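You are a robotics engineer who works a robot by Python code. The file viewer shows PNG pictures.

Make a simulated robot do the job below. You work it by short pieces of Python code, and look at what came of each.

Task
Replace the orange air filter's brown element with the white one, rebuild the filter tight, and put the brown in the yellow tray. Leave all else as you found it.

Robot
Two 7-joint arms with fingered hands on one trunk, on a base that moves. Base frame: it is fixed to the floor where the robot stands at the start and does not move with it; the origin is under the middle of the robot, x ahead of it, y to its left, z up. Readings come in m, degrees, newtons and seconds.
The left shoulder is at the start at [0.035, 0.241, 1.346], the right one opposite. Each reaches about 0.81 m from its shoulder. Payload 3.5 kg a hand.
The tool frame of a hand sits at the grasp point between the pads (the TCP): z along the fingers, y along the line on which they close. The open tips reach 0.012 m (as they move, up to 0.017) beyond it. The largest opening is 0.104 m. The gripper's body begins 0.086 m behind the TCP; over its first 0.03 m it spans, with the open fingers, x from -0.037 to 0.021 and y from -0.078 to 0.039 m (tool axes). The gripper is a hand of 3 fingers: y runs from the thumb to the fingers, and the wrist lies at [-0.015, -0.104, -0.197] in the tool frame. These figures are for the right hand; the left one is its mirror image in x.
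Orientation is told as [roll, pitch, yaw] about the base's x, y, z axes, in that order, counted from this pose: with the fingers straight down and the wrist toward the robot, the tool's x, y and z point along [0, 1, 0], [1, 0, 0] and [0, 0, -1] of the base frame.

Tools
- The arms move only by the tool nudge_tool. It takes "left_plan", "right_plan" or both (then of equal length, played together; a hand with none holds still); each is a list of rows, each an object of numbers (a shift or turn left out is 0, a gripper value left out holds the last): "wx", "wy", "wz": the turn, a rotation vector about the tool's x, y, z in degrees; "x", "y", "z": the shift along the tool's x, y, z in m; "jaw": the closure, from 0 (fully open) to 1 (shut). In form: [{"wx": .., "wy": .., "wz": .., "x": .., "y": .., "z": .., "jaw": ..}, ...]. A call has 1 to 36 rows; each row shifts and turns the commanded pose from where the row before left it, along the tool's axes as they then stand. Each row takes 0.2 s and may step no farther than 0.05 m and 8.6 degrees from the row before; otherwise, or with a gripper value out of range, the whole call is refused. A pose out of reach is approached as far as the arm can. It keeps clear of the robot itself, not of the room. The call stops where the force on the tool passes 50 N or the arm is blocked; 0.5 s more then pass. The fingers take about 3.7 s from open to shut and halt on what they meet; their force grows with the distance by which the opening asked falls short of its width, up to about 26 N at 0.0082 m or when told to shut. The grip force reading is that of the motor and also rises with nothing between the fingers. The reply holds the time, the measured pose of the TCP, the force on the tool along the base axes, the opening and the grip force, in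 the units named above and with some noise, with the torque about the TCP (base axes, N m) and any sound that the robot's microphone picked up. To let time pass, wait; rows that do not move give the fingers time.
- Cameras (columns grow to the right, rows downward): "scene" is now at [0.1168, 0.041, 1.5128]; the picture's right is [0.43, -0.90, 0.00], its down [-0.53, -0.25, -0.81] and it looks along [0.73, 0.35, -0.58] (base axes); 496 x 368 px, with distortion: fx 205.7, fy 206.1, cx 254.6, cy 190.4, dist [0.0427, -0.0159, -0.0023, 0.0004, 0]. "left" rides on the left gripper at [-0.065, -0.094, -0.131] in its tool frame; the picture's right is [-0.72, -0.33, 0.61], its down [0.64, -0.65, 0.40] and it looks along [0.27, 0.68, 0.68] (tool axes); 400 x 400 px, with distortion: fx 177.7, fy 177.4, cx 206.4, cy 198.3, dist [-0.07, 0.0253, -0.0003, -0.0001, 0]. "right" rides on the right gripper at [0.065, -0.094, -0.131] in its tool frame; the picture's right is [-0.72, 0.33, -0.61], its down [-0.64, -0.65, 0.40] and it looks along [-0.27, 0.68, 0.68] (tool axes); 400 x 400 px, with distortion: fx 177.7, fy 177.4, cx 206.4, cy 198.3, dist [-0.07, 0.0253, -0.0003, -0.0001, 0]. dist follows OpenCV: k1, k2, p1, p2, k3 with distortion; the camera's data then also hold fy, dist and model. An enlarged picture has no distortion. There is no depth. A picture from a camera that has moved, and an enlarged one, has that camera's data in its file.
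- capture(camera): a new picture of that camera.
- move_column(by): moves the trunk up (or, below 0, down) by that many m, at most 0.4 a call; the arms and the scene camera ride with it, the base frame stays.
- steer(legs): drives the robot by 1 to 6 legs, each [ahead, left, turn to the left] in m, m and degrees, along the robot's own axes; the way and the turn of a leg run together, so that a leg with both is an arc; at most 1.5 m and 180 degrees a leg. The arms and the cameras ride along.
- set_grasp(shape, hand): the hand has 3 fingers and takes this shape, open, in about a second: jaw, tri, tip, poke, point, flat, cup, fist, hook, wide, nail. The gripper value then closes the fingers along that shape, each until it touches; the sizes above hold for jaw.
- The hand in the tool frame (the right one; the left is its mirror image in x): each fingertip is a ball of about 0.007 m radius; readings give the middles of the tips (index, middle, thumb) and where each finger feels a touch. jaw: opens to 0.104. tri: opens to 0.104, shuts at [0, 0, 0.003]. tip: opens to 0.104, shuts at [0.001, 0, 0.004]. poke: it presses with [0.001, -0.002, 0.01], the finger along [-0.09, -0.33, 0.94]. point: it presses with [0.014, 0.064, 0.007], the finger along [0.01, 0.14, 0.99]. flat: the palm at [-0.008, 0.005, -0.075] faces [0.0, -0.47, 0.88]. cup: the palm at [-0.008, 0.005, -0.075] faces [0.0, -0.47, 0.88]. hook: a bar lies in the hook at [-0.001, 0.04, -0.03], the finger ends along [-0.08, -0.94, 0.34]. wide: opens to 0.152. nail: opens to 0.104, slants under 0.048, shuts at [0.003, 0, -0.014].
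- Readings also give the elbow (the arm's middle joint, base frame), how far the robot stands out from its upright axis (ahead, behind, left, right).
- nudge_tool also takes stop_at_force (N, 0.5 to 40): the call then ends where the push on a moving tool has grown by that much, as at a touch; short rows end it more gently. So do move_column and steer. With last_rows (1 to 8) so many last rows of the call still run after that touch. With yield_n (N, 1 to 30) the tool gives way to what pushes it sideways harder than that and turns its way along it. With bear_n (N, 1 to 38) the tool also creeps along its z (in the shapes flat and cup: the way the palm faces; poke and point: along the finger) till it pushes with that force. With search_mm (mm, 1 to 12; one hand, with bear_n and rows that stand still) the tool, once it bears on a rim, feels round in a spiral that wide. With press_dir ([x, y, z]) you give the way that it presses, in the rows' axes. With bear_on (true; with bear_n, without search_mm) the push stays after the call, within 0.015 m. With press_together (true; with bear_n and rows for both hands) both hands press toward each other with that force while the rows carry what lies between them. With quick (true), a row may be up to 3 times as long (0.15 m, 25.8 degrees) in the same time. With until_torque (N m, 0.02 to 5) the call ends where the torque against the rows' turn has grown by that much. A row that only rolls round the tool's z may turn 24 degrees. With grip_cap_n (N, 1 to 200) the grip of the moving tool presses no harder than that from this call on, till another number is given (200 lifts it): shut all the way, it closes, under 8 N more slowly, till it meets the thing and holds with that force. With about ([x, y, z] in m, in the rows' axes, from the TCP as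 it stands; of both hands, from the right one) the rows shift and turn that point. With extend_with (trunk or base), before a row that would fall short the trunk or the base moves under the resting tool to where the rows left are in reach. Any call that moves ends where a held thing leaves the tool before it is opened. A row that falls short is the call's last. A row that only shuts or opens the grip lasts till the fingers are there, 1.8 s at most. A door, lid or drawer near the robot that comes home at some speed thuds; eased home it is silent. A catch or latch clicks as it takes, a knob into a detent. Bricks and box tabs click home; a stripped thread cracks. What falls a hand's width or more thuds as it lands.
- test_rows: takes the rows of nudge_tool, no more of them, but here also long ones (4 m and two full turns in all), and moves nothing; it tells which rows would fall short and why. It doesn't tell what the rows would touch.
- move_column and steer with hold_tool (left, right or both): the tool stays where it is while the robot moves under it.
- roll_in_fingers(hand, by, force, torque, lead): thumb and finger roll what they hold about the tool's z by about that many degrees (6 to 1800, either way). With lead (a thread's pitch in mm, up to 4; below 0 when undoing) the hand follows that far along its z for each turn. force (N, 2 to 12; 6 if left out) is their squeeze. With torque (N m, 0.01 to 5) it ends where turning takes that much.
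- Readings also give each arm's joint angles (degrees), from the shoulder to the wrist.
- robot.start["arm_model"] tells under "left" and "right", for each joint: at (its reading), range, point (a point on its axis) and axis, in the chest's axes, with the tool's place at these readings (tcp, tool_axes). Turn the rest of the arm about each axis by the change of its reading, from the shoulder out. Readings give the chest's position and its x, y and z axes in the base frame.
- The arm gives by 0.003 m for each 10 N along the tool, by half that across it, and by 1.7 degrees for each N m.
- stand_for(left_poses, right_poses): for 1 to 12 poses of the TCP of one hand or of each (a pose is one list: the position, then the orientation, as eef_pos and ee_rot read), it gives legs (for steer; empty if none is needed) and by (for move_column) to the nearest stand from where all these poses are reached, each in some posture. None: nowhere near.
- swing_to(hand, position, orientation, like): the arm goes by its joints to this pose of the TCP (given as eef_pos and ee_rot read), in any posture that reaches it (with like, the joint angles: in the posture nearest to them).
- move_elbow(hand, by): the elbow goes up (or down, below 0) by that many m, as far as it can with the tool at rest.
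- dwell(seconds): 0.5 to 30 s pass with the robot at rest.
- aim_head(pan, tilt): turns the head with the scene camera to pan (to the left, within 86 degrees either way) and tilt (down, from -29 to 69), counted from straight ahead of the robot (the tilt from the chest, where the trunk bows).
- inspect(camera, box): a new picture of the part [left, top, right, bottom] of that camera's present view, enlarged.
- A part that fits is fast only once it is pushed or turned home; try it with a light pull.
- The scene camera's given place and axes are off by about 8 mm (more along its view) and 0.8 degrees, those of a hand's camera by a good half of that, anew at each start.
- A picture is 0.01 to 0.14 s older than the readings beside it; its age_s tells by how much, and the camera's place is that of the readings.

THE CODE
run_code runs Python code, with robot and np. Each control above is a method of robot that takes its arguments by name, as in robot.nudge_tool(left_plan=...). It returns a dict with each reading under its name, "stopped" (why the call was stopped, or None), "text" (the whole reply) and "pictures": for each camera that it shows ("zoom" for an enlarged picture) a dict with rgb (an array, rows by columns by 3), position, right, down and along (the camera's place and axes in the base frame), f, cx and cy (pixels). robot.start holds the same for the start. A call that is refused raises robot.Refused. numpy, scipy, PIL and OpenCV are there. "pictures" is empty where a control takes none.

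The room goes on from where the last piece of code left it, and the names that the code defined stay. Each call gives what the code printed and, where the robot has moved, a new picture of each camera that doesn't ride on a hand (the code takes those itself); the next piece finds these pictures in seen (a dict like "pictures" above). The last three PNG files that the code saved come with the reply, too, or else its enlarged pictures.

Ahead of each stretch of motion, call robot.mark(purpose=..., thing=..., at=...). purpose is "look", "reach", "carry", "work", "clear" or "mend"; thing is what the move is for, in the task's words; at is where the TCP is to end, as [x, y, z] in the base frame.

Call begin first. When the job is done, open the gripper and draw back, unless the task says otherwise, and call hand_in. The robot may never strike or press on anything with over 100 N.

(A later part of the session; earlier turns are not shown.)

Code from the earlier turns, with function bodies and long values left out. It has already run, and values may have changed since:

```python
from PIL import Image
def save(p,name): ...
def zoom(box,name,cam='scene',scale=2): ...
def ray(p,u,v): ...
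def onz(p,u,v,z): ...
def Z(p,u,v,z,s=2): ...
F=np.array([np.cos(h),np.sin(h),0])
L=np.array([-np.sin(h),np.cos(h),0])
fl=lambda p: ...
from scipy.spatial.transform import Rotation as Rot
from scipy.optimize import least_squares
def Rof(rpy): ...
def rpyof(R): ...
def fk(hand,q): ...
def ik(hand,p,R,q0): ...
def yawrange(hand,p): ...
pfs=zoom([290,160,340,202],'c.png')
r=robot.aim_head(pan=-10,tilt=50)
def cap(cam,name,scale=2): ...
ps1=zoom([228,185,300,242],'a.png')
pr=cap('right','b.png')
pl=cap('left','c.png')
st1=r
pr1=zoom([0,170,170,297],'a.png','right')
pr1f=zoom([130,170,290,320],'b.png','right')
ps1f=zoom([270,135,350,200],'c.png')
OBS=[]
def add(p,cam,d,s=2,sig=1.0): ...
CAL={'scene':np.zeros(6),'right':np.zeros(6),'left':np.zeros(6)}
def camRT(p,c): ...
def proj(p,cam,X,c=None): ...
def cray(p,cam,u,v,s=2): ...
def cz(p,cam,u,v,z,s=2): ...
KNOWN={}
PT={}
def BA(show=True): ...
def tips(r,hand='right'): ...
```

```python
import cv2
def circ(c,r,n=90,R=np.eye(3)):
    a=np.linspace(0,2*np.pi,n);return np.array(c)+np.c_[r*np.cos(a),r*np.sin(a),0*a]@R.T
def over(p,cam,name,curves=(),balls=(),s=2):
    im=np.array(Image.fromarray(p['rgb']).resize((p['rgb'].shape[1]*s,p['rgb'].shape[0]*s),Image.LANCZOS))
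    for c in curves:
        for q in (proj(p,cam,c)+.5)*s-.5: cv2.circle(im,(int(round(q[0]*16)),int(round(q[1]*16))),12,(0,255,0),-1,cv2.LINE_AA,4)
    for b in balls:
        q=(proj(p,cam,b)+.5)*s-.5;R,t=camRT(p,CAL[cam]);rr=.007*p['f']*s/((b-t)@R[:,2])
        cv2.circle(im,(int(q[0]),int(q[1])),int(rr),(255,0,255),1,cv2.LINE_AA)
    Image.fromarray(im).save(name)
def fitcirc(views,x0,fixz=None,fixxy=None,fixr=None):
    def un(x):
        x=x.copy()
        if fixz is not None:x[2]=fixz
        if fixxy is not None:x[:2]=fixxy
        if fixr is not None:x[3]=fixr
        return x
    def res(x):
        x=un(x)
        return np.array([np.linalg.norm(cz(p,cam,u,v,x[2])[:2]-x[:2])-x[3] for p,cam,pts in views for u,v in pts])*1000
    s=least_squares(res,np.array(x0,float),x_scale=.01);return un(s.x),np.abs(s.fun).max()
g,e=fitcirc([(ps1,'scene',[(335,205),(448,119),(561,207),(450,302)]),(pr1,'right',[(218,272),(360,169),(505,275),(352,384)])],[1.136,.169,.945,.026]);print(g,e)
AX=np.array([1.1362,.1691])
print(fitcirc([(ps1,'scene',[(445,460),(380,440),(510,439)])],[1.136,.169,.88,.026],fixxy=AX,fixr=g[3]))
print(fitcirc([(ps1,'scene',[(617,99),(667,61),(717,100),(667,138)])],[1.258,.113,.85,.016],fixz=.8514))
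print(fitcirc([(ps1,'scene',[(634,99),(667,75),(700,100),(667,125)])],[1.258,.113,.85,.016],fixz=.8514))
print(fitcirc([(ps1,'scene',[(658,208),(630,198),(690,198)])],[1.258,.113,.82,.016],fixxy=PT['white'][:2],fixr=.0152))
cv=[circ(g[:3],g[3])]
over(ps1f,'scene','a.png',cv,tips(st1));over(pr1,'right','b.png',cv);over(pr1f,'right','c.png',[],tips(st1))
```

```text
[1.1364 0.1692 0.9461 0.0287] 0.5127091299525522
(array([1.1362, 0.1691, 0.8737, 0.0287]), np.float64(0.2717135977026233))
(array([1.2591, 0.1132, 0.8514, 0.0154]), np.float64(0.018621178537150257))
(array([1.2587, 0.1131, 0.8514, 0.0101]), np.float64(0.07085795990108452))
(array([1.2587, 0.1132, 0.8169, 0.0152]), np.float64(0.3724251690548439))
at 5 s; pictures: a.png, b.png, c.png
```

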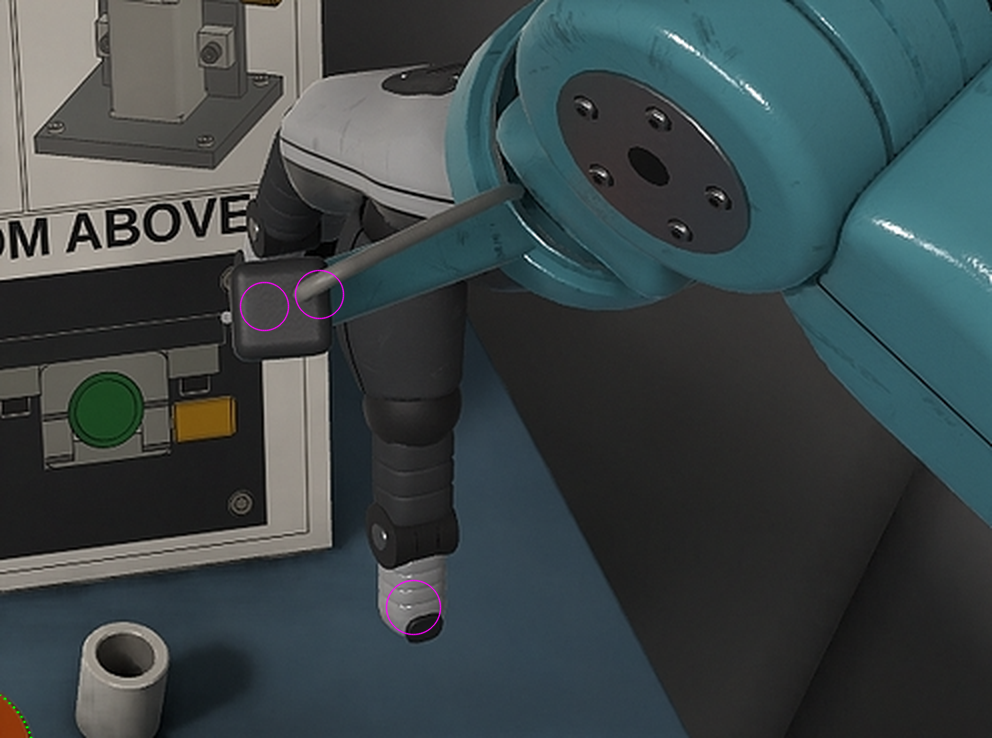

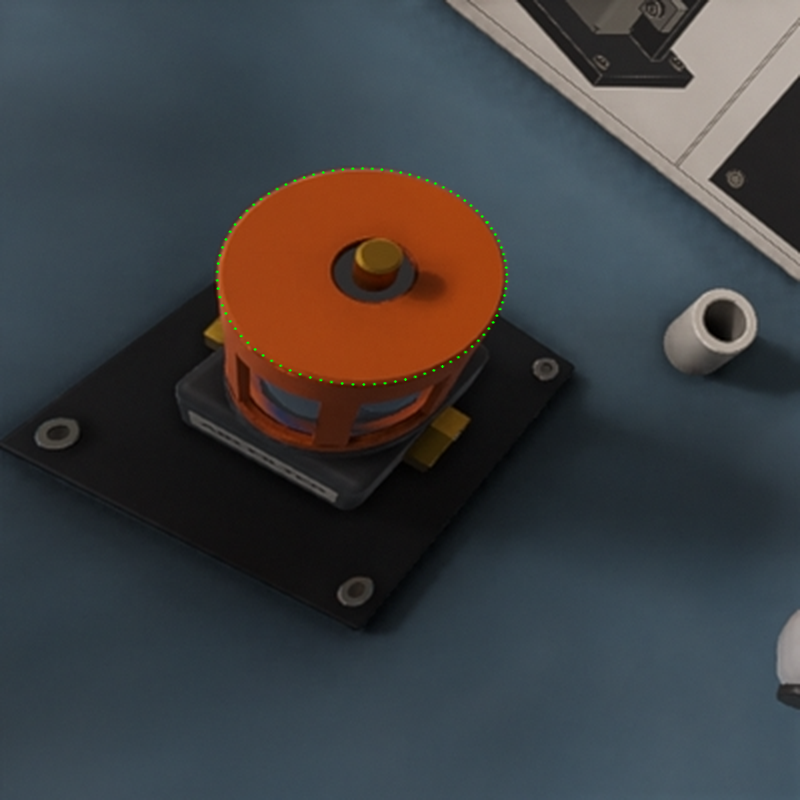

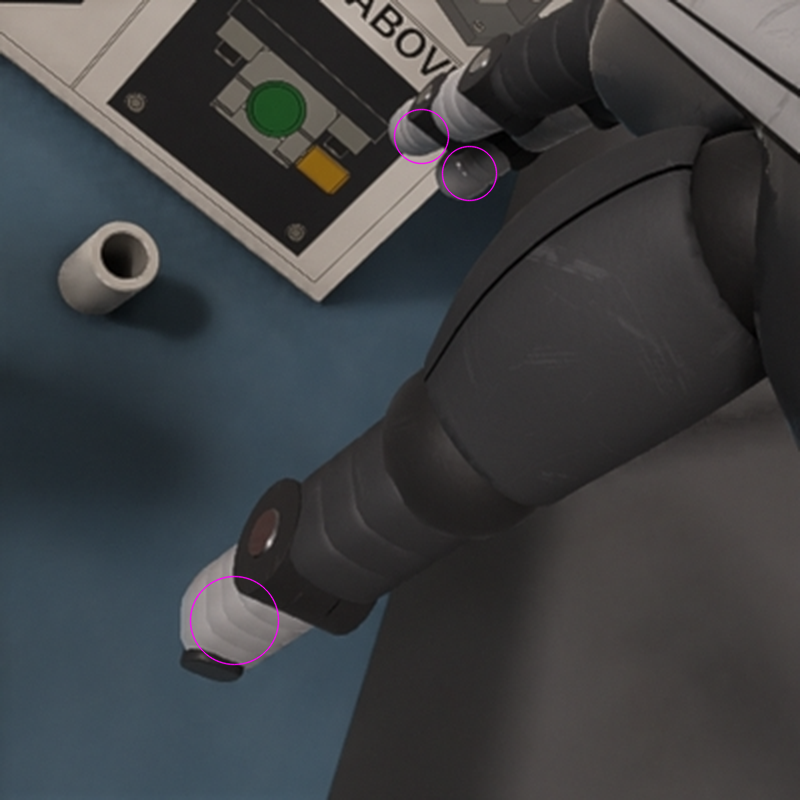

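```python
from scipy.spatial.transform import Slerp
S=st1
CMD={hd:(np.array(S[hd+'_eef_pos']),Rof(S[hd+'_ee_rot'])) for hd in('left','right')}
CMD['right']=(np.array([1.1849,.0656,1.0392]),Rof([0,0,17.2]))
def sync(hd,r=None):
    r=r or S; CMD[hd]=(np.array(r[hd+'_eef_pos']),Rof(r[hd+'_ee_rot']))
def asR(o): return o if isinstance(o,np.ndarray) and o.shape==(3,3) else Rof([0,0,o]) if np.isscalar(o) else Rof(o)
def path(hd,wps,v=.03,w=7.,n=None,smooth=True,blend=0.):
    "wps: list of (pos,yaw). returns list of poses"
    P=[CMD[hd][0]]+[np.array(a,float) for a,b in wps];Rs=[CMD[hd][1]]
    for a,b in wps:Rs.append(Rs[-1] if b is None else asR(b))
    d=[max(np.linalg.norm(P[i+1]-P[i])/v,np.degrees(Rot.from_matrix(Rs[i].T@Rs[i+1]).magnitude())/w,1e-3) for i in range(len(wps))]
    T=np.r_[0,np.cumsum(d)]
    n=n or int(np.ceil(T[-1]+(1 if smooth and T[-1]>1 else 0)))
    wt=np.ones(n)
    if smooth and n>2:wt[0]=wt[-1]=.5
    ts=np.minimum(np.cumsum(wt)/wt.sum()*T[-1],T[-1]);sl=Slerp(T,Rot.from_matrix(Rs));P=np.array(P)
    f=lambda t:np.array([np.interp(t,T,P[:,k]) for k in range(3)])
    out=[]
    for t in ts:
        b=min(blend,t,T[-1]-t)
        out.append((np.mean([f(t+u*b) for u in np.linspace(-1,1,9)],0),sl(t).as_matrix()))
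    return out
def rows(hd,poses,jaw=None):
    p,R=CMD[hd];out=[]
    for i,(q,Q) in enumerate(poses):
        d=R.T@(q-p);w=Rot.from_matrix(R.T@Q).as_rotvec(degrees=True)
        row={k:round(float(x),6) for k,x in zip(('x','y','z','wx','wy','wz'),np.r_[d,w]) if abs(x)>2e-6}
        if not row:row={'z':0.}
        if jaw is not None:row['jaw']=float(jaw)
        out.append(row);p,R=q,Q
    return out
BASEKEYS=set(robot.start.keys())
def rep(r,hd='right'):
    print('t',r['clock'],'stop',r['stopped'],'|',*[f"{k}={r[hd+'_'+k]}" for k in('eef_pos','ee_rot','force','ft_torque','opening','grip_force')])
    ex=[l for l in r['text'].split('\n') if l.split(':')[0] not in BASEKEYS]
    if ex:print('   ',ex)
def run(hd,poses,jaw=None,**kw):
    global S
    S=robot.nudge_tool(**{hd+'_plan':rows(hd,poses,jaw)},**kw)
    if S['stopped'] or 'bear_n' in kw or 'yield_n' in kw:sync(hd)
    else:CMD[hd]=poses[-1]
    rep(S,hd);return S
def go(hd,wps,jaw=None,v=.03,w=7.,n=None,blend=0.,**kw): return run(hd,path(hd,wps,v,w,n,blend=blend),jaw,**kw)
def grip(hd,j,n=1,**kw): return run(hd,[CMD[hd]]*n,j,**kw)
def J(op): return float(np.clip(1-op/.104,0,1))
def P3(xy,z): return np.array([xy[0],xy[1],z])
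def mark(pu,th,at): robot.mark(purpose=pu,thing=th,at=[float(x) for x in at])
def test(hd,wps):
    r=robot.test_rows(**{hd+'_plan':rows(hd,[(np.array(a),asR(b)) for a,b in wps])});print(r['text'])
test('right',[(P3(AX,1.0),y) for y in(0,-20,-40,-60,-80)])
test('right',[(P3(AX,1.0),y) for y in(20,50,80,100,120,140,160)])
test('right',[(P3(AX,1.11),y) for y in(20,0,-20,40,80)])
test('right',[(P3(PT['white'],.91),y) for y in(20,0,40,60)])
```

```text
every row is in reach
right fingertips at the last pose, as now bent (base frame): [[1.152, 0.113, 0.996], [1.135, 0.109, 0.995], [1.125, 0.227, 0.997]]
right hand would fall short: row 7 (row 7: the arm is stretched; short by 0.002 m and 10.0 degrees; the last pose is in reach with the trunk moved by -0.05 m; with extend_with the robot looks for a place from which the rows are in reach)
right fingertips at the last pose, as now bent (base frame): [[1.079, 0.183, 0.996], [1.084, 0.199, 0.995], [1.191, 0.149, 0.997]]
every row is in reach
right fingertips at the last pose, as now bent (base frame): [[1.14, 0.227, 1.106], [1.157, 0.225, 1.105], [1.125, 0.111, 1.107]]
every row is in reach
right fingertips at the last pose, as now bent (base frame): [[1.282, 0.166, 0.906], [1.297, 0.158, 0.905], [1.229, 0.062, 0.907]]
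at 5 s; pictures: scene
```

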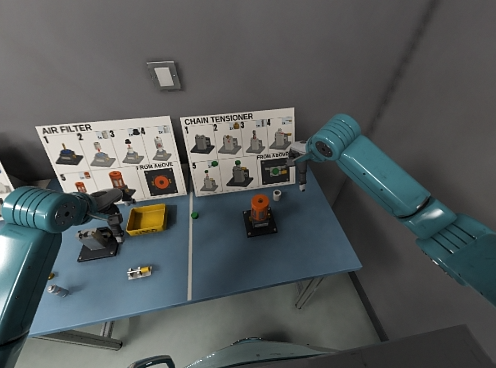

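```python
mark('reach','orange guard of the air filter',P3(AX,.939))
go('right',[(P3(AX,1.039),80)],w=8)
def rawpix(p,X):
    R=np.array([p['right'],p['down'],p['along']]);x=R@(np.array(X)-p['position']);a=x[:2]/x[2];r2=a@a;k=p['dist']
    return np.array([p['cx'],p['cy']])+p['f']*a*(1+k[0]*r2+k[1]*r2*r2),x[2]
def look(cam,X,half,name):
    p=robot.capture(camera=cam)['pictures'][cam];c,d=rawpix(p,X);H,W=p['rgb'].shape[:2]
    hh=min(max(half*p['f']/d,H/14),H/2);hw=hh*W/H
    c=np.clip(c,[hw,hh],[W-hw,H-hh])
    return zoom([int(c[0]-hw),int(c[1]-hh),int(c[0]+hw),int(c[1]+hh)],name,cam)
pr2=look('right',P3(AX,.88),.08,'a.png')
pr2b=look('right',(PT['white']+PT['gr'])/2,.09,'b.png')
cap('right','c.png');
```

```text
t 7.3 stop None | eef_pos=[1.1362, 0.1699, 1.0376] ee_rot=[0.0, 0.0, 80.0] force=[1.3, 0.1, 0.4] ft_torque=[0.02, 0.0, -0.01] opening=0.1034 grip_force=0.0
    ["right joints allow a turn about the tool's z of: [110.0, -70.0]"]
at 7 s; pictures: scene, a.png, b.png, c.png
```

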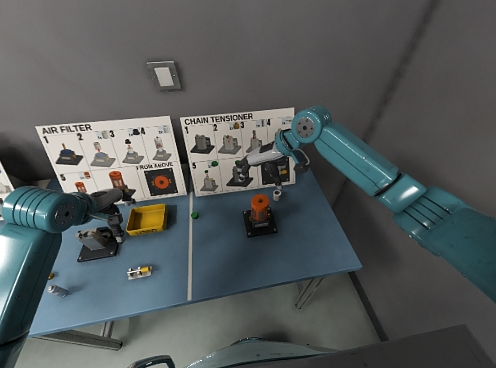

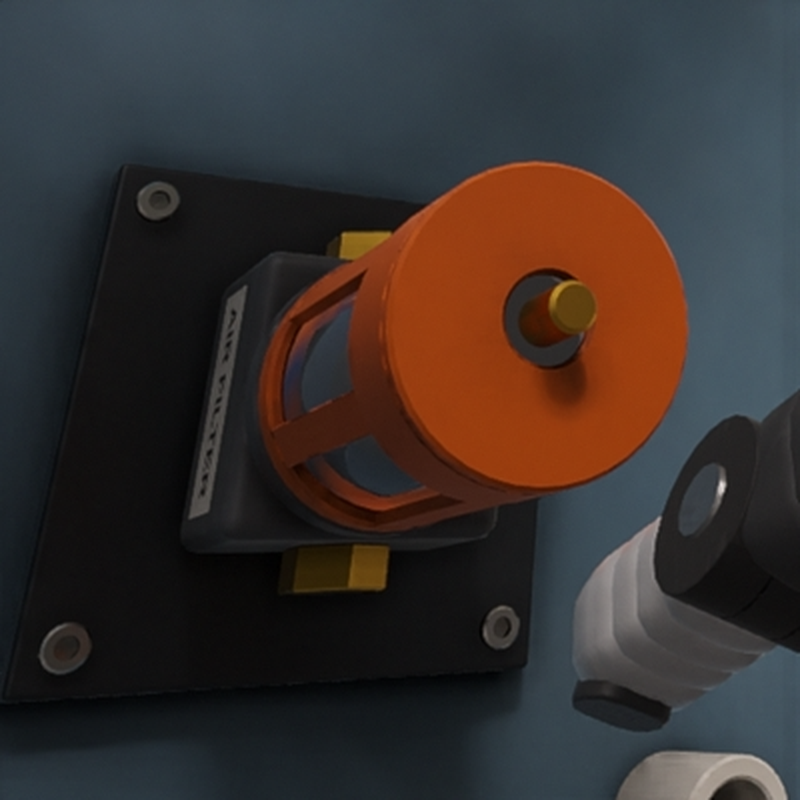

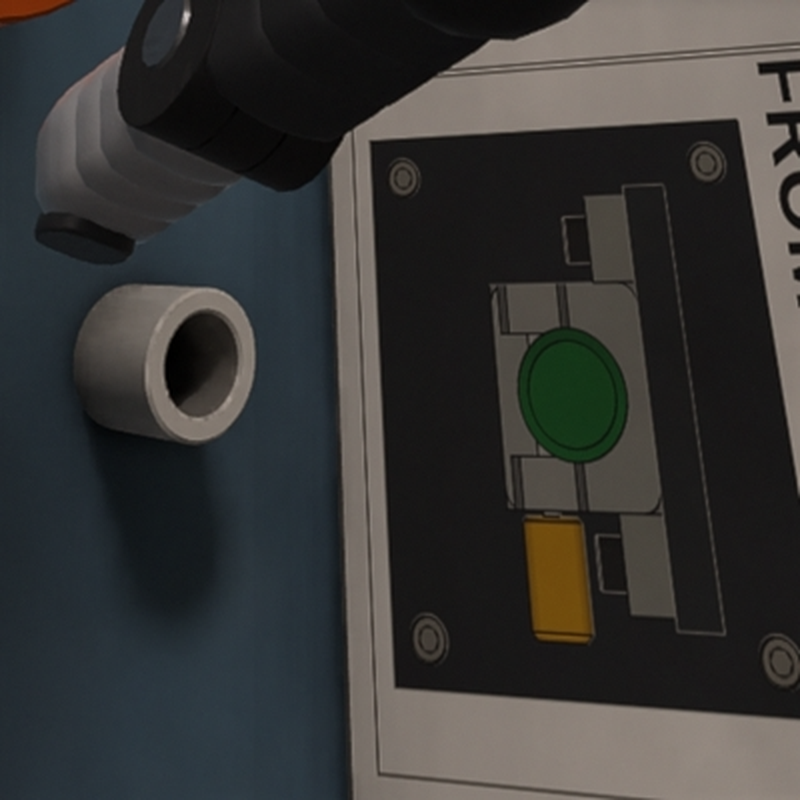

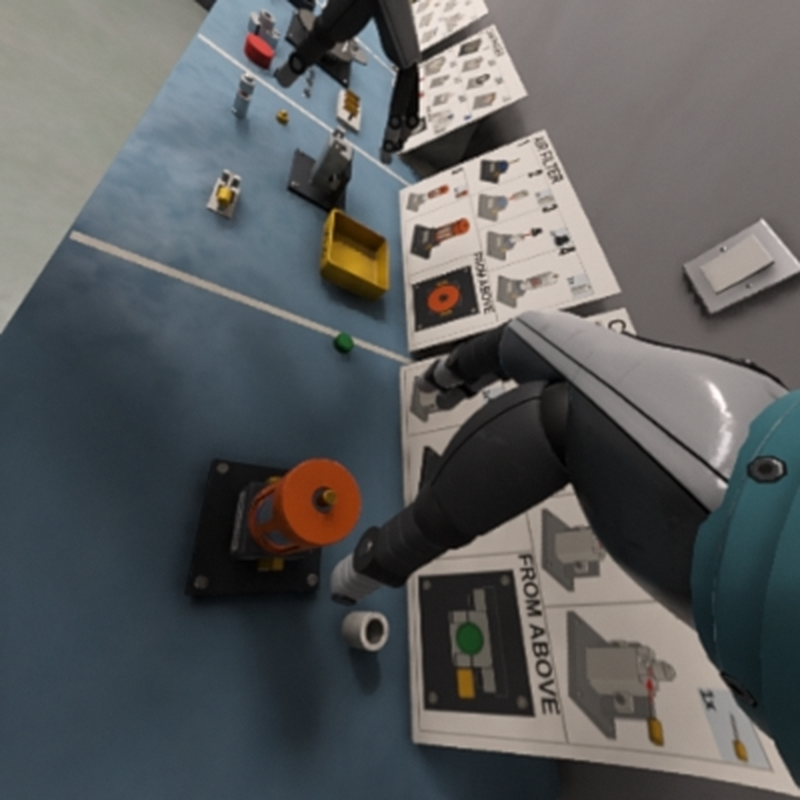

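```python
add(pr2,'right',dict(brass=(573,307),FL=(158,200),FR=(65,648),BR=(501,627)))
add(pr2b,'right',dict(white=(200,364),cb=(429,638),gr=(573,395)))
BA()
print(pr2['position'],pr2b['position'],[robot.capture(camera='right')['pictures']['right']['position'] for i in range(4)])
print(robot.capture(camera='right').keys())
def FLp(f,l,z): return F*f+L*l+np.array([0,0,z])
print(fl(P3(AX,0)),fl(PT['white']))
test('right',[(P3(PT['white'],.84),80)])
for f,l in((1.03,-.33),(1.12,-.34),(1.13,-.05),(1.02,-.08)):
    test('right',[(FLp(f,l,.83),80)])
```

```text
BL [1.1641 0.2239 0.8291] [0.0033 0.0014 0.0059]
BR [1.1932 0.1357 0.8293] [0.0012 0.0007 0.0045]
FL [1.076  0.1949 0.8289] [0.0005 0.0009 0.004 ]
FR [1.1051 0.1066 0.8294] [0.0004 0.0004 0.0041]
bc [1.3505 0.0329 0.8178] [0.0043 0.0011 0.0063]
brass [1.1342 0.1649 0.9581] [0.0008 0.0007 0.0033]
cb [1.3478 0.0704 0.8393] [0.0046 0.0008 0.0065]
gr [1.353  0.1243 0.8762] [0.0044 0.0009 0.0057]
white [1.2569 0.1092 0.8519] [0.0021 0.0006 0.0047]
{'scene': array([ 0.0072,  0.0027,  0.006 ,  0.0034, -0.0017, -0.0059]), 'right': array([ 0.0016,  0.0021, -0.0049, -0.0056, -0.0037,  0.001 ]), 'left': array([-0., -0.,  0.,  0., -0.,  0.])} rms 0.46481801733282724
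[1.0537 0.088  1.1694] [1.0537 0.088  1.1694] [array([1.0537, 0.088 , 1.1694]), array([1.0537, 0.088 , 1.1694]), array([1.0537, 0.088 , 1.1694]), array([1.0537, 0.088 , 1.1694])]
dict_keys(['stopped', 'text', 'taken', 'pictures'])
[ 1.1338 -0.1847  0.    ] [ 1.2306 -0.2785  0.8519]
right hand would fall short: row 1 (row 1: the arm is stretched; short by 0.057 m and 0.0 degrees; the last pose is in reach with the trunk moved by -0.15 m; with extend_with the robot looks for a place from which the rows are in reach)
right fingertips at the last pose, as now bent (base frame): [[1.26, 0.167, 0.836], [1.277, 0.165, 0.835], [1.246, 0.051, 0.837]]
every row is in reach
right fingertips at the last pose, as now bent (base frame): [[1.085, 0.057, 0.826], [1.102, 0.055, 0.825], [1.07, -0.059, 0.827]]
every row is in reach
right fingertips at the last pose, as now bent (base frame): [[1.174, 0.075, 0.826], [1.191, 0.073, 0.825], [1.159, -0.041, 0.827]]
every row is in reach
right fingertips at the last pose, as now bent (base frame): [[1.095, 0.354, 0.826], [1.112, 0.352, 0.825], [1.081, 0.238, 0.827]]
every row is in reach
right fingertips at the last pose, as now bent (base frame): [[1.0, 0.292, 0.826], [1.017, 0.29, 0.825], [0.985, 0.176, 0.827]]
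at 7 s; pictures: scene
```

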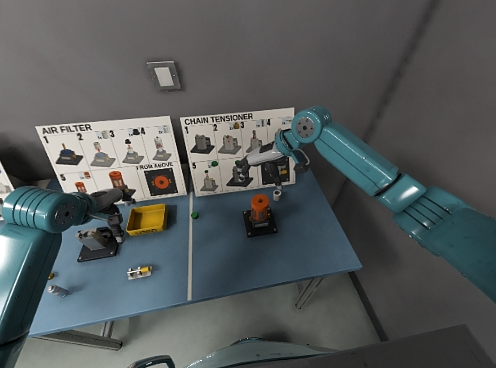

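```python
AX=np.array([1.1344,.1651])
for y in(20,40,55):test('right',[(P3(PT['white'],.843),y)])
S=robot.move_column(by=-0.075);print(S['text']);sync('right');sync('left')
pr3=look('right',P3(AX,.89),.085,'a.png')
ps3=look('scene',P3(AX+[.02,0],.9),.09,'b.png')
cv=[circ(P3(AX,.9468),.0287)]
over(pr3,'right','a.png',cv,tips(S));over(ps3,'scene','b.png',cv,tips(S));st3=S
```

```text
every row is in reach
right fingertips at the last pose, as now bent (base frame): [[1.309, 0.134, 0.839], [1.315, 0.119, 0.838], [1.201, 0.089, 0.84]]
every row is in reach
right fingertips at the last pose, as now bent (base frame): [[1.297, 0.151, 0.839], [1.309, 0.138, 0.838], [1.211, 0.071, 0.84]]
right hand would fall short: row 1 (row 1: the arm is stretched; short by 0.013 m and 1.0 degrees; the last pose is in reach with the trunk moved by -0.1 m; with extend_with the robot looks for a place from which the rows are in reach)
right fingertips at the last pose, as now bent (base frame): [[1.285, 0.16, 0.839], [1.299, 0.151, 0.838], [1.222, 0.061, 0.84]]
clock: 8.7
left_eef_pos: [0.9843, 0.5137, 0.9264]
left_ee_rot: [0.0, -0.1, 17.3]
left_force: [0.2, 0.0, 0.1]
left_ft_torque: [0.01, 0.03, 0.0]
left_opening: 0.1036
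left_grip_force: 0.1
left_shape: jaw
left_fingertips: [[-0.0063, 0.058, 0.003], [0.0115, 0.0594, 0.004], [-0.0004, -0.0594, 0.0021]]
left_joint angles: [15.5, 26.4, -10.7, 116.9, 18.0, -84.8, 20.6]
left_elbow: [0.6257, 0.5077, 1.0099]
right_eef_pos: [1.136, 0.1693, 0.9633]
right_ee_rot: [-0.1, 0.0, 80.0]
right_force: [-0.6, -0.3, 0.8]
right_ft_torque: [0.04, 0.01, 0.0]
right_opening: 0.1034
right_grip_force: 0.1
right_shape: jaw
right_fingertips: [[0.006, 0.0573, 0.0039], [-0.0108, 0.0595, 0.004], [0.0007, -0.0589, 0.0024]]
right_joint angles: [48.8, 26.8, -40.8, 91.5, 62.4, -75.3, -23.0]
right_elbow: [0.9654, -0.1478, 1.0833]
trunk travel left (down, up): [-0.366, 0.388]
robot x, y, heading: [0.6153, 0.1183, 17.2]
stands out: [0.567, 0.24, 0.438, 0.436]
chest position: [0.64, 0.1279, 1.2721]
chest axes: [[0.9524, 0.2941, -0.0803], [-0.295, 0.9555, 0.0], [0.0767, 0.0237, 0.9968]]
head pan, tilt: [-10.0, 50.0]
at 9 s; pictures: scene, a.png, b.png
```

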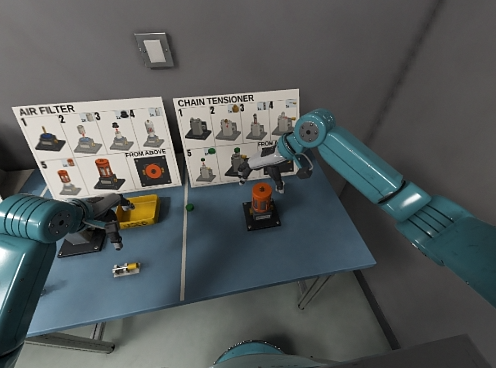

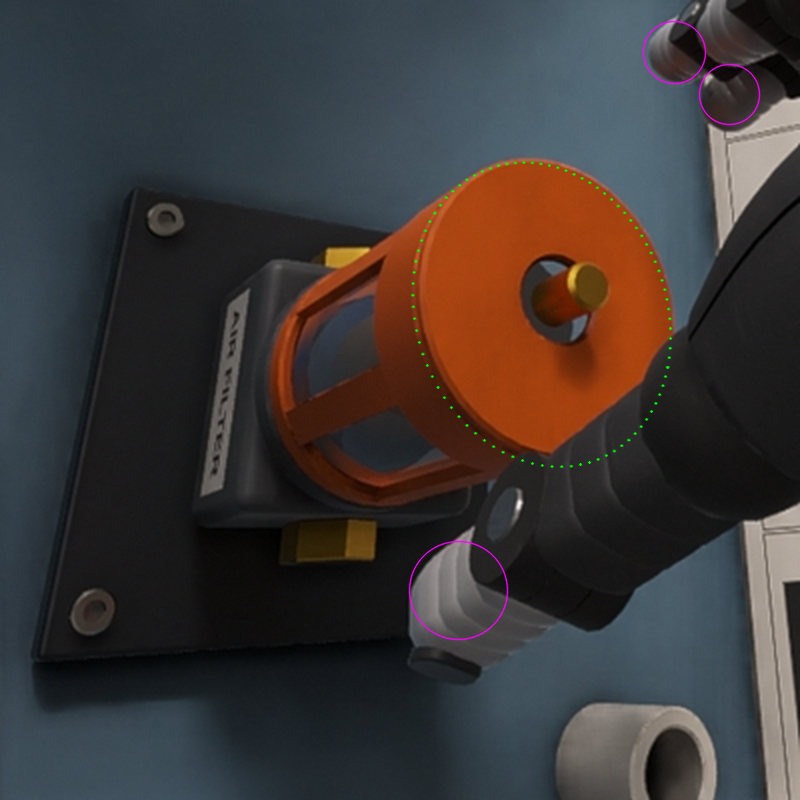

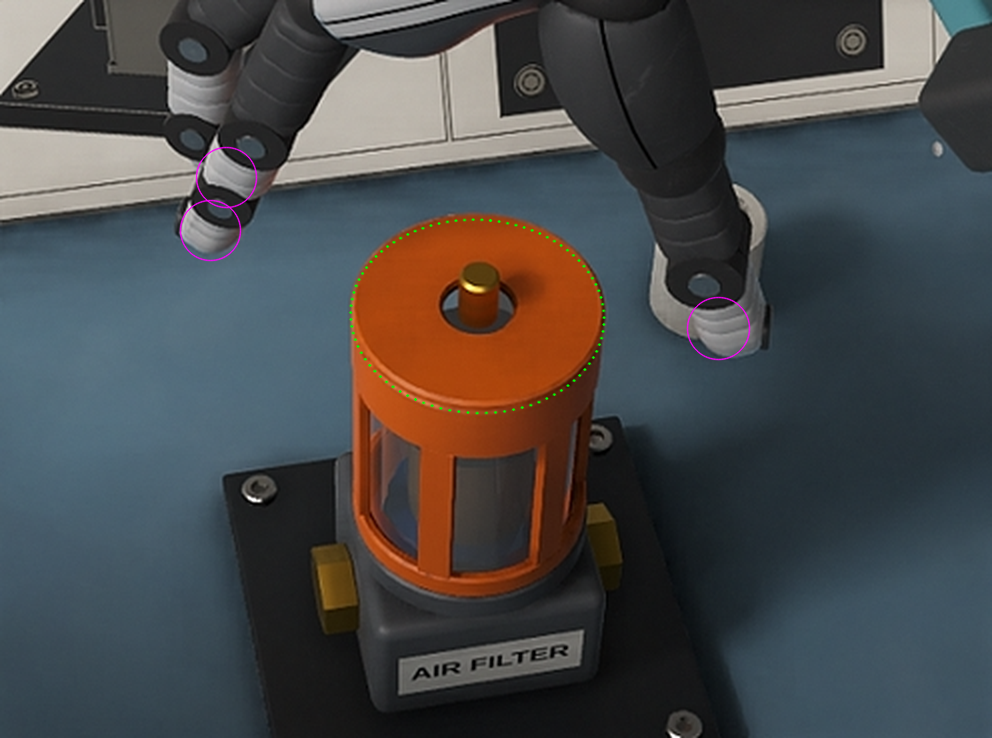

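```python
add(pr3,'right',dict(brass=(588,285),FL=(165,218),FR=(94,611)))
add(ps3,'scene',dict(brass=(480,276),BL=(258,488),BR=(598,436),FR=(684,724),cb=(851,41)))
BA()
AX=(PT['brass'][:2]+(PT['FL'][:2]+PT['BR'][:2])/2)/2
g,e=fitcirc([(ps1,'scene',[(335,205),(448,119),(561,207),(450,302)]),(pr1,'right',[(218,272),(360,169),(505,275),(352,384)])],[1.136,.169,.945,.026]);print(g,e,AX)
def off(yaw,x=0,y=0): return (Rof([0,0,yaw])@np.array([x,y,0]))[:2]
zg=g[2]-.008
mark('reach','orange guard of the air filter',P3(AX,zg))
go('right',[(P3(AX+off(80,.001),zg),80)],jaw=J(.072),n=5)
grip('right',J(.052),grip_cap_n=14);print(S['text'])
pr4=look('right',P3(AX,.9),.08,'a.png')
ps4=look('scene',P3(AX,.9),.08,'b.png')
```

```text
BL [1.1639 0.2224 0.8342] [0.0033 0.001  0.0051]
BR [1.1915 0.1348 0.8362] [0.0009 0.0005 0.0031]
FL [1.0759 0.1936 0.8356] [0.0004 0.0007 0.003 ]
FR [1.1046 0.1065 0.8358] [0.0004 0.0003 0.003 ]
bc [1.3478 0.0332 0.8243] [0.0038 0.001  0.0052]
brass [1.1333 0.1641 0.9621] [0.0006 0.0006 0.0027]
cb [1.3445 0.0703 0.846 ] [0.0033 0.0008 0.0044]
gr [1.3501 0.1236 0.882 ] [0.0037 0.0008 0.0045]
white [1.255  0.1088 0.8576] [0.0017 0.0005 0.0037]
{'scene': array([ 0.0061,  0.0045,  0.0114,  0.0084,  0.0013, -0.0059]), 'right': array([ 0.0021,  0.002 , -0.0073, -0.0036, -0.    ,  0.0012]), 'left': array([-0.,  0.,  0.,  0., -0.,  0.])} rms 0.592722522002713
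[1.1336 0.1643 0.9511 0.0283] 0.5241654696094069 [1.1335 0.1641]
t 10.2 stop None | eef_pos=[1.1333, 0.165, 0.9437] ee_rot=[0.0, 0.0, 80.0] force=[0.1, -0.5, 0.8] ft_torque=[0.04, 0.0, -0.02] opening=0.0698 grip_force=0.0
    ["right joints allow a turn about the tool's z of: [130.0, -90.0]"]
t 11.5 stop None | eef_pos=[1.1332, 0.1651, 0.9437] ee_rot=[0.0, 0.0, 80.0] force=[0.9, -0.1, 1.4] ft_torque=[-0.03, 0.01, 0.01] opening=0.0527 grip_force=2.5
    ['left_mean force: [0.24, -0.07, 0.13]', 'right_mean force: [0.01, 0.16, 0.11]', 'right_touch: [[0.0063, 0.0285, 0.0037], [-0.0088, 0.0278, 0.0033], [0.0008, -0.027, 0.0027]]', "right joints allow a turn about the tool's z of: [130.0, -90.0]"]
clock: 11.5
left_eef_pos: [0.9851, 0.5129, 0.9249]
left_ee_rot: [0.0, 0.0, 17.3]
left_force: [0.1, 0.9, 0.1]
left_mean force: [0.24, -0.07, 0.13]
left_ft_torque: [0.01, -0.01, 0.02]
left_opening: 0.1036
left_grip_force: 0.0
left_shape: jaw
left_fingertips: [[-0.0063, 0.058, 0.003], [0.0115, 0.0594, 0.004], [-0.0004, -0.0594, 0.0021]]
left_joint angles: [15.4, 26.3, -10.8, 116.8, 18.0, -84.8, 20.6]
left_elbow: [0.6236, 0.5125, 1.0046]
right_eef_pos: [1.1332, 0.1651, 0.9437]
right_ee_rot: [0.0, 0.0, 80.0]
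right_force: [0.9, -0.1, 1.4]
right_mean force: [0.01, 0.16, 0.11]
right_ft_torque: [-0.03, 0.01, 0.01]
right_opening: 0.0527
right_grip_force: 2.5
right_shape: jaw
right_fingertips: [[0.0063, 0.0334, 0.004], [-0.011, 0.0338, 0.0038], [-0.0012, -0.0335, 0.003]]
right_touch: [[0.0063, 0.0285, 0.0037], [-0.0088, 0.0278, 0.0033], [0.0008, -0.027, 0.0027]]
right_joint angles: [46.4, 27.4, -41.1, 91.2, 61.8, -73.1, -24.4]
right_elbow: [0.9571, -0.1496, 1.0794]
right joints allow a turn about the tool's z of: [130.0, -90.0]
trunk travel left (down, up): [-0.366, 0.388]
robot x, y, heading: [0.6153, 0.1183, 17.2]
stands out: [0.559, 0.24, 0.438, 0.439]
chest position: [0.6415, 0.1286, 1.273]
chest axes: [[0.9524, 0.2941, -0.0809], [-0.295, 0.9555, -0.0001], [0.0772, 0.0239, 0.9967]]
head pan, tilt: [-10.0, 50.0]
at 12 s; pictures: scene, a.png, b.png
```

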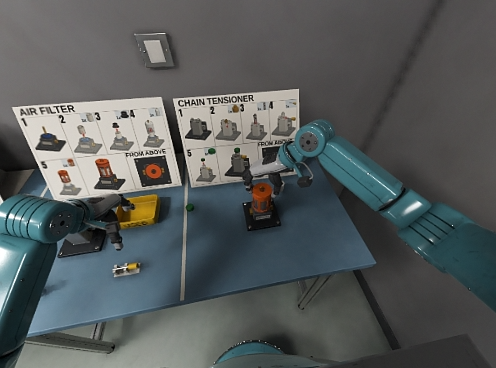

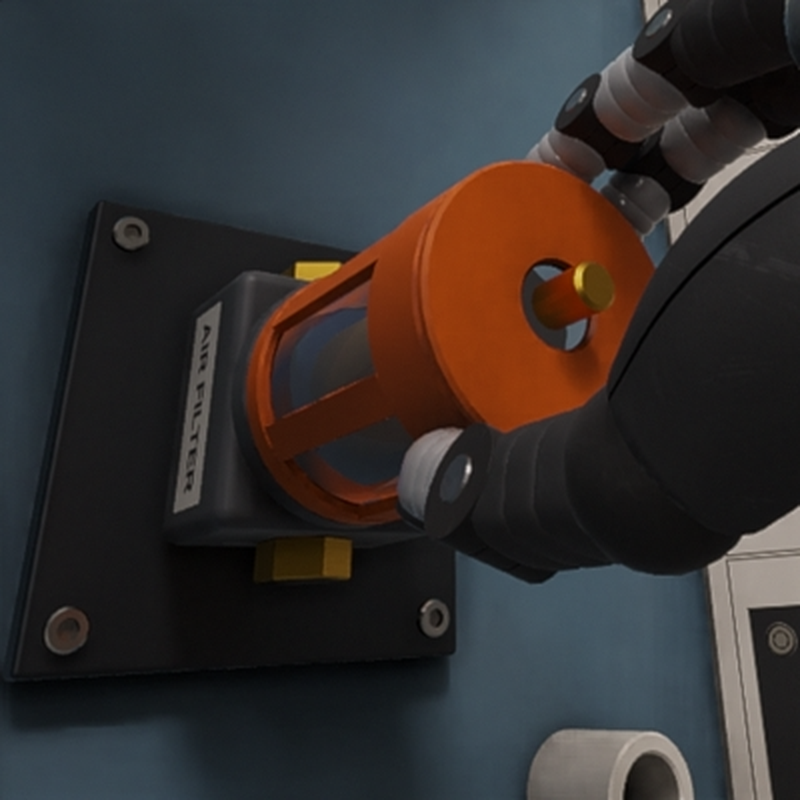

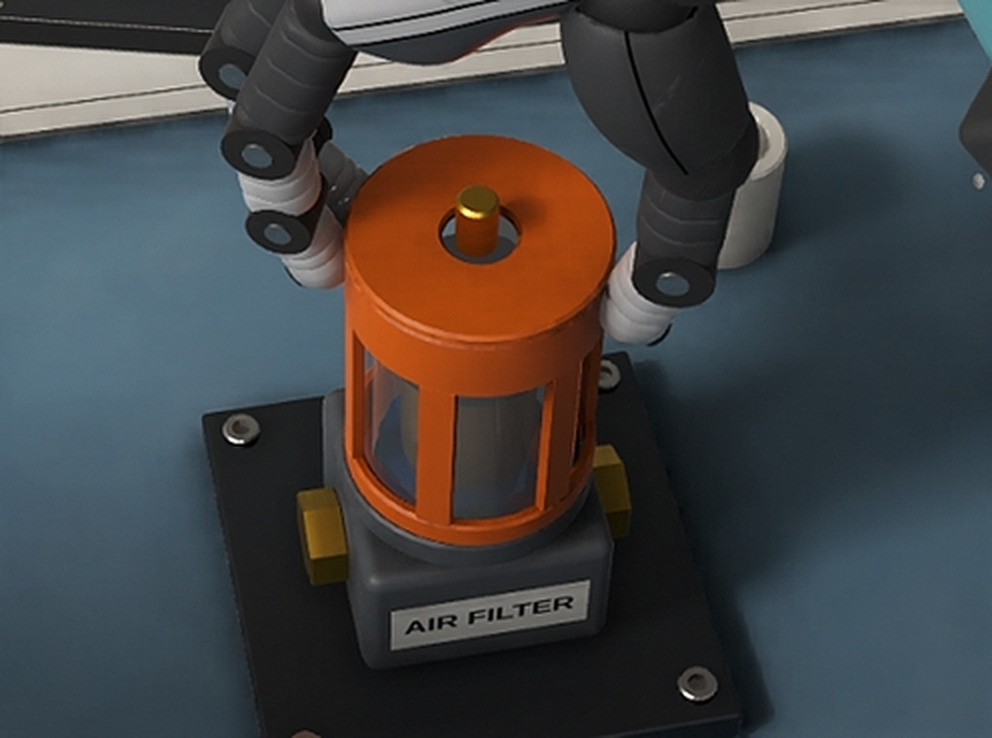

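```python
add(pr4,'right',dict(brass=(594,286),FL=(131,232),FR=(67,630),BR=(434,618),white=(652,784),cb=(0,0)));OBS.pop()
BA(False);print(PT['brass'])
mark('work','orange guard of the air filter',CMD['right'][0]+[0,0,.012])
grip('right',1,grip_cap_n=14)
G_guard=(CMD['right'][0].copy(),80);print(G_guard)
go('right',[(CMD['right'][0]+[0,0,.012],None)],n=5,stop_at_force=7)
pr5=look('right',P3(AX,.9),.08,'a.png')
ps5=look('scene',P3(AX,.9),.08,'b.png')
```

```text
{'scene': array([ 0.0068,  0.0045,  0.0111,  0.0118,  0.0015, -0.0047]), 'right': array([ 0.002 ,  0.0019, -0.0108, -0.001 ,  0.0075,  0.0028]), 'left': array([ 0., -0., -0., -0., -0.,  0.])} rms 1.1180976173276533
big 19 right brass [ 2.5642 -0.3112]
big 32 right white [ 0.7782 -4.4126]
big 47 right white [0.0298 6.8336]
[1.1327 0.1632 0.9659]
t 12.3 stop None | eef_pos=[1.1333, 0.1651, 0.9437] ee_rot=[0.0, 0.0, 80.0] force=[0.0, 0.1, -0.3] ft_torque=[0.0, -0.01, -0.01] opening=0.0496 grip_force=14.3
    ['left_mean force: [-0.15, -0.08, 0.33]', 'right_mean force: [0.19, 0.39, 0.05]', 'right_touch: [[0.0062, 0.0276, 0.0036], [-0.0104, 0.0278, 0.0043], [0.001, -0.0273, 0.0027]]', "right joints allow a turn about the tool's z of: [130.0, -90.0]"]
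(array([1.1325, 0.1643, 0.9431]), 80)
t 13.6 stop None | eef_pos=[1.133, 0.1631, 0.9539] ee_rot=[0.0, 0.0, 80.0] force=[0.2, 1.7, -1.4] ft_torque=[0.02, -0.01, 0.0] opening=0.0492 grip_force=13.7
    ['right_touch: [[0.0055, 0.0293, 0.0041], [-0.0101, 0.0274, 0.004], [0.0012, -0.0268, 0.0028]]', "right joints allow a turn about the tool's z of: [120.0, -90.0]"]
at 14 s; pictures: scene, a.png, b.png
```

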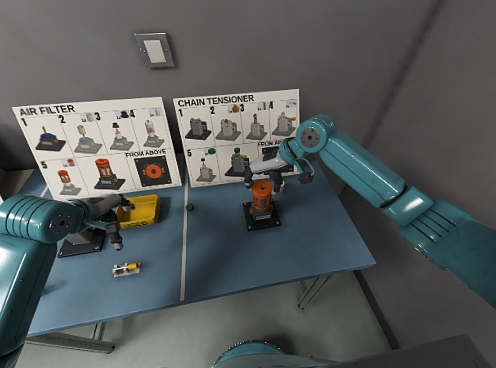

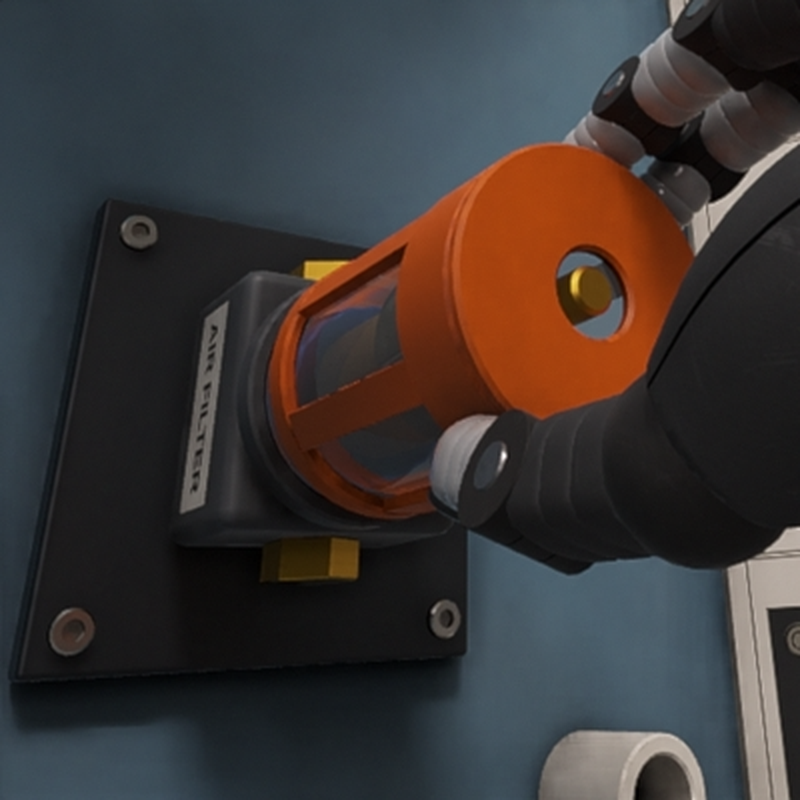

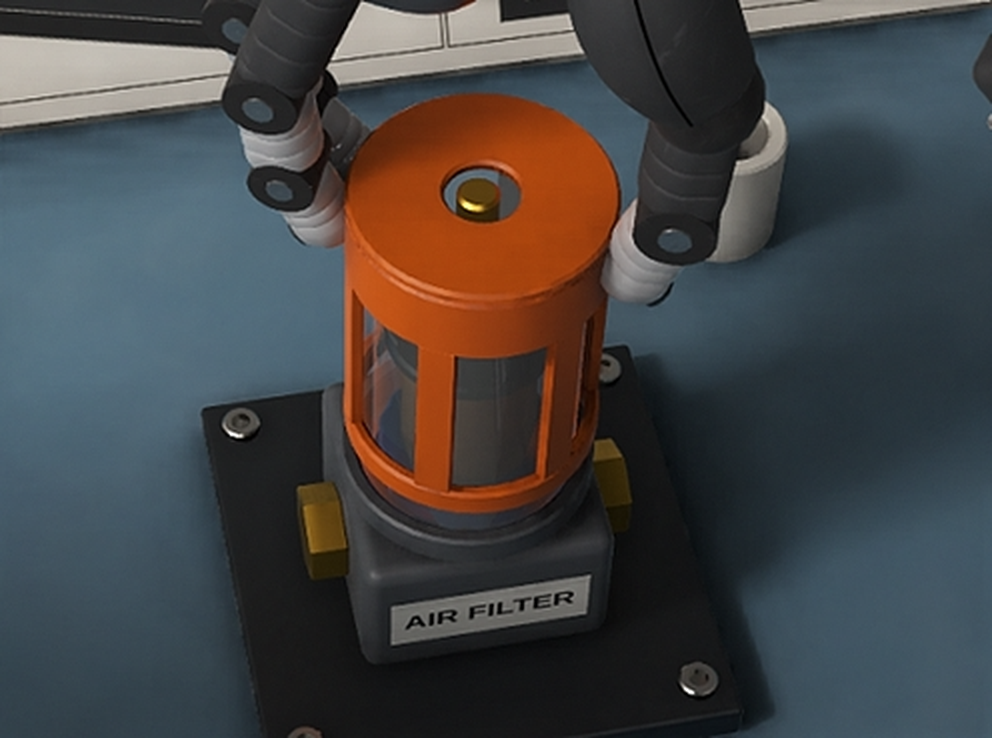

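```python
OBS.pop(47);BA(False);print(PT['brass'],PT['FL'],PT['white'])
ZT=PT['white'][2]-.0345;print(ZT)
gs=FLp(1.01,-.385,0)
mark('carry','orange guard of the air filter',P3(gs,.886))
go('right',[(P3([1.1328,.1648],1.045),80)],v=.012)
if not S['stopped']:
    go('right',[(P3(gs*.55+P3(AX,0)*.45,1.045),80),(P3(gs,.96),80),(P3(gs,.897),80)],v=.035,blend=1)
    go('right',[(P3(gs,.878),80)],v=.003,stop_at_force=3)
cap('right','a.png');ps=look('scene',P3(gs,.87),.08,'b.png');ps6=look('scene',P3(AX,.9),.06,'c.png')
```

```text
{'scene': array([ 0.0061,  0.0046,  0.0138,  0.0102,  0.0024, -0.006 ]), 'right': array([ 0.0015,  0.0018, -0.0086, -0.0028,  0.0041,  0.0007]), 'left': array([-0., -0., -0., -0.,  0., -0.])} rms 0.7567114771336796
[1.1327 0.1635 0.9644] [1.076  0.1927 0.8393] [1.2535 0.1085 0.8616]
0.8270695517955723
t 15.9 stop None | eef_pos=[1.1322, 0.1639, 1.0451] ee_rot=[0.0, 0.0, 80.0] force=[0.6, 0.0, -1.3] ft_torque=[-0.01, 0.02, -0.02] opening=0.049 grip_force=13.8
    ['right_touch: [[0.0065, 0.0287, 0.0041], [-0.0096, 0.028, 0.0044], [0.0004, -0.0268, 0.0025]]', "right joints allow a turn about the tool's z of: [190.0, -100.0]"]
t 18.6 stop None | eef_pos=[1.0798, -0.0601, 0.8954] ee_rot=[0.0, 0.0, 80.0] force=[-0.2, 1.0, -1.4] ft_torque=[-0.05, -0.07, -0.01] opening=0.0485 grip_force=14.4
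    ['right_touch: [[0.0061, 0.0293, 0.0045], [-0.0098, 0.0287, 0.0045], [-0.0003, -0.0267, 0.0028]]', "right joints allow a turn about the tool's z of: [150.0, -160.0]"]
t 20.3 stop stopped in row 6 (right hand): the force on the tool changed by as much as was asked; the commanded pose now lies on the row's line, as far along as the tool got | eef_pos=[1.0796, -0.0585, 0.8876] ee_rot=[0.0, 0.1, 80.0] force=[-0.2, 0.1, -0.2] ft_torque=[0.0, -0.02, 0.01] opening=0.0485 grip_force=13.6
    ['right_touch: [[0.0063, 0.028, 0.0042], [-0.0099, 0.0275, 0.0043], [0.0009, -0.0267, 0.0031]]', "right joints allow a turn about the tool's z of: [150.0, -160.0]", "stopped in row 6 (right hand): the force on the tool changed by as much as was asked; the commanded pose now lies on the row's line, as far along as the tool got"]
at 20 s; pictures: scene, a.png, b.png, c.png
```

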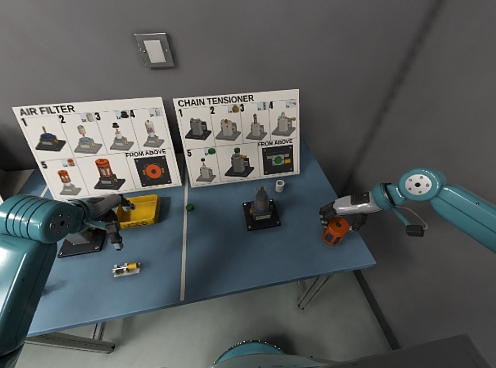

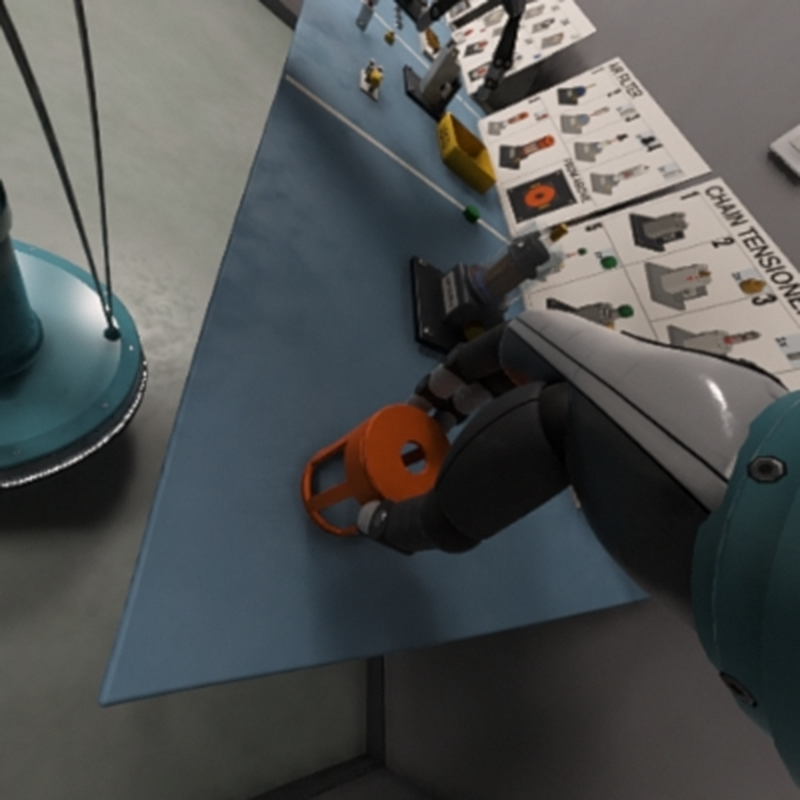

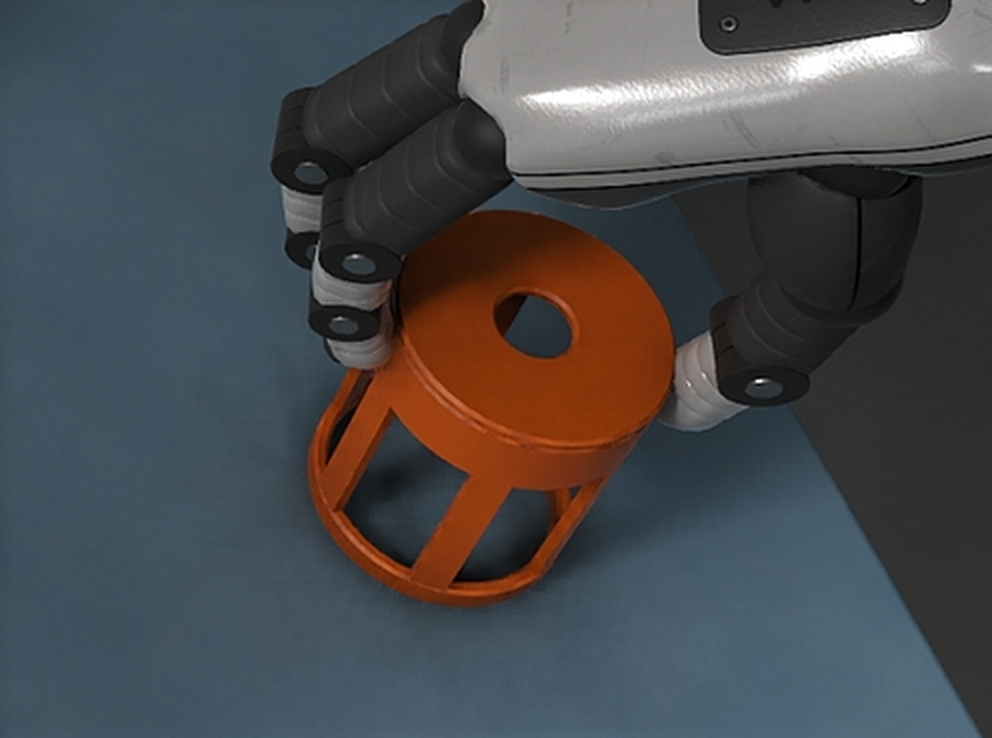

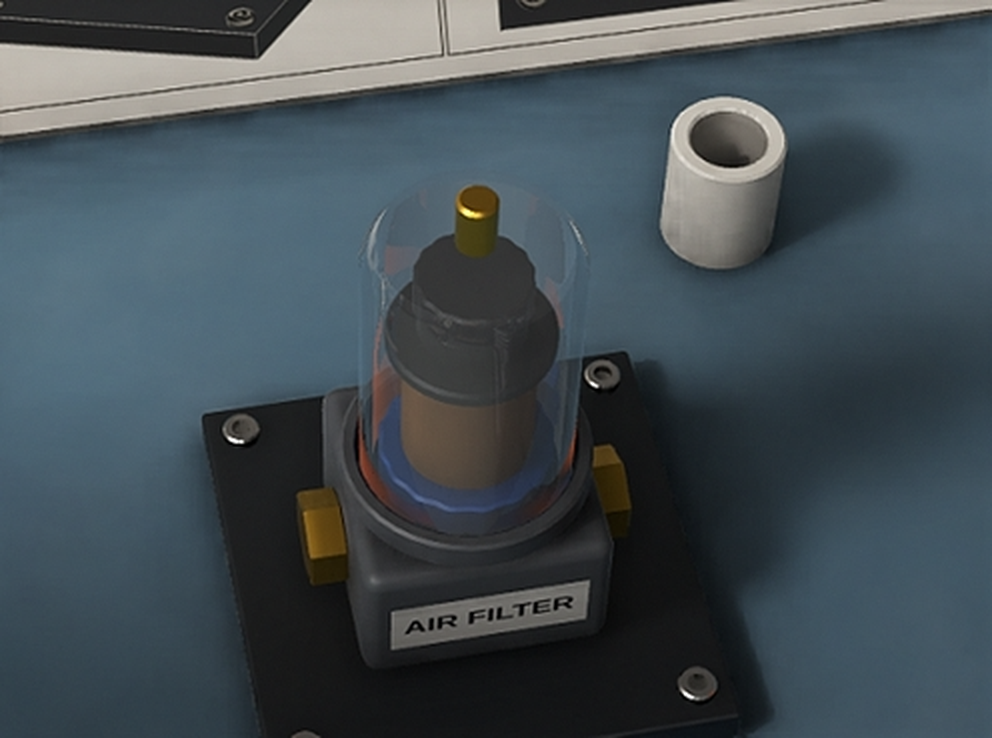

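```python
G_set=(np.array(S['right_eef_pos']),80)
pr6=look('right',P3(AX,.9),.085,'a.png')
cv=[circ(P3(AX,z),.025) for z in(.88,.94,.95)]
over(ps6,'scene','b.png',cv)
c=np.array(S['right_eef_pos'])[:2]+off(80,-.001,.0005)
over(ps,'scene','c.png',[circ(P3(c,ZT),.028),circ(P3(c,ZT+.071),.028)],tips(S))
print({k:proj(pr6,'right',PT[k])*2+.5 for k in('brass','FL','FR')})
```

```text
{'brass': array([625.1342, 208.5629]), 'FL': array([ 36.8033, 359.5144]), 'FR': array([ 65.1432, 640.7642])}
at 20 s; pictures: a.png, b.png, c.png
```

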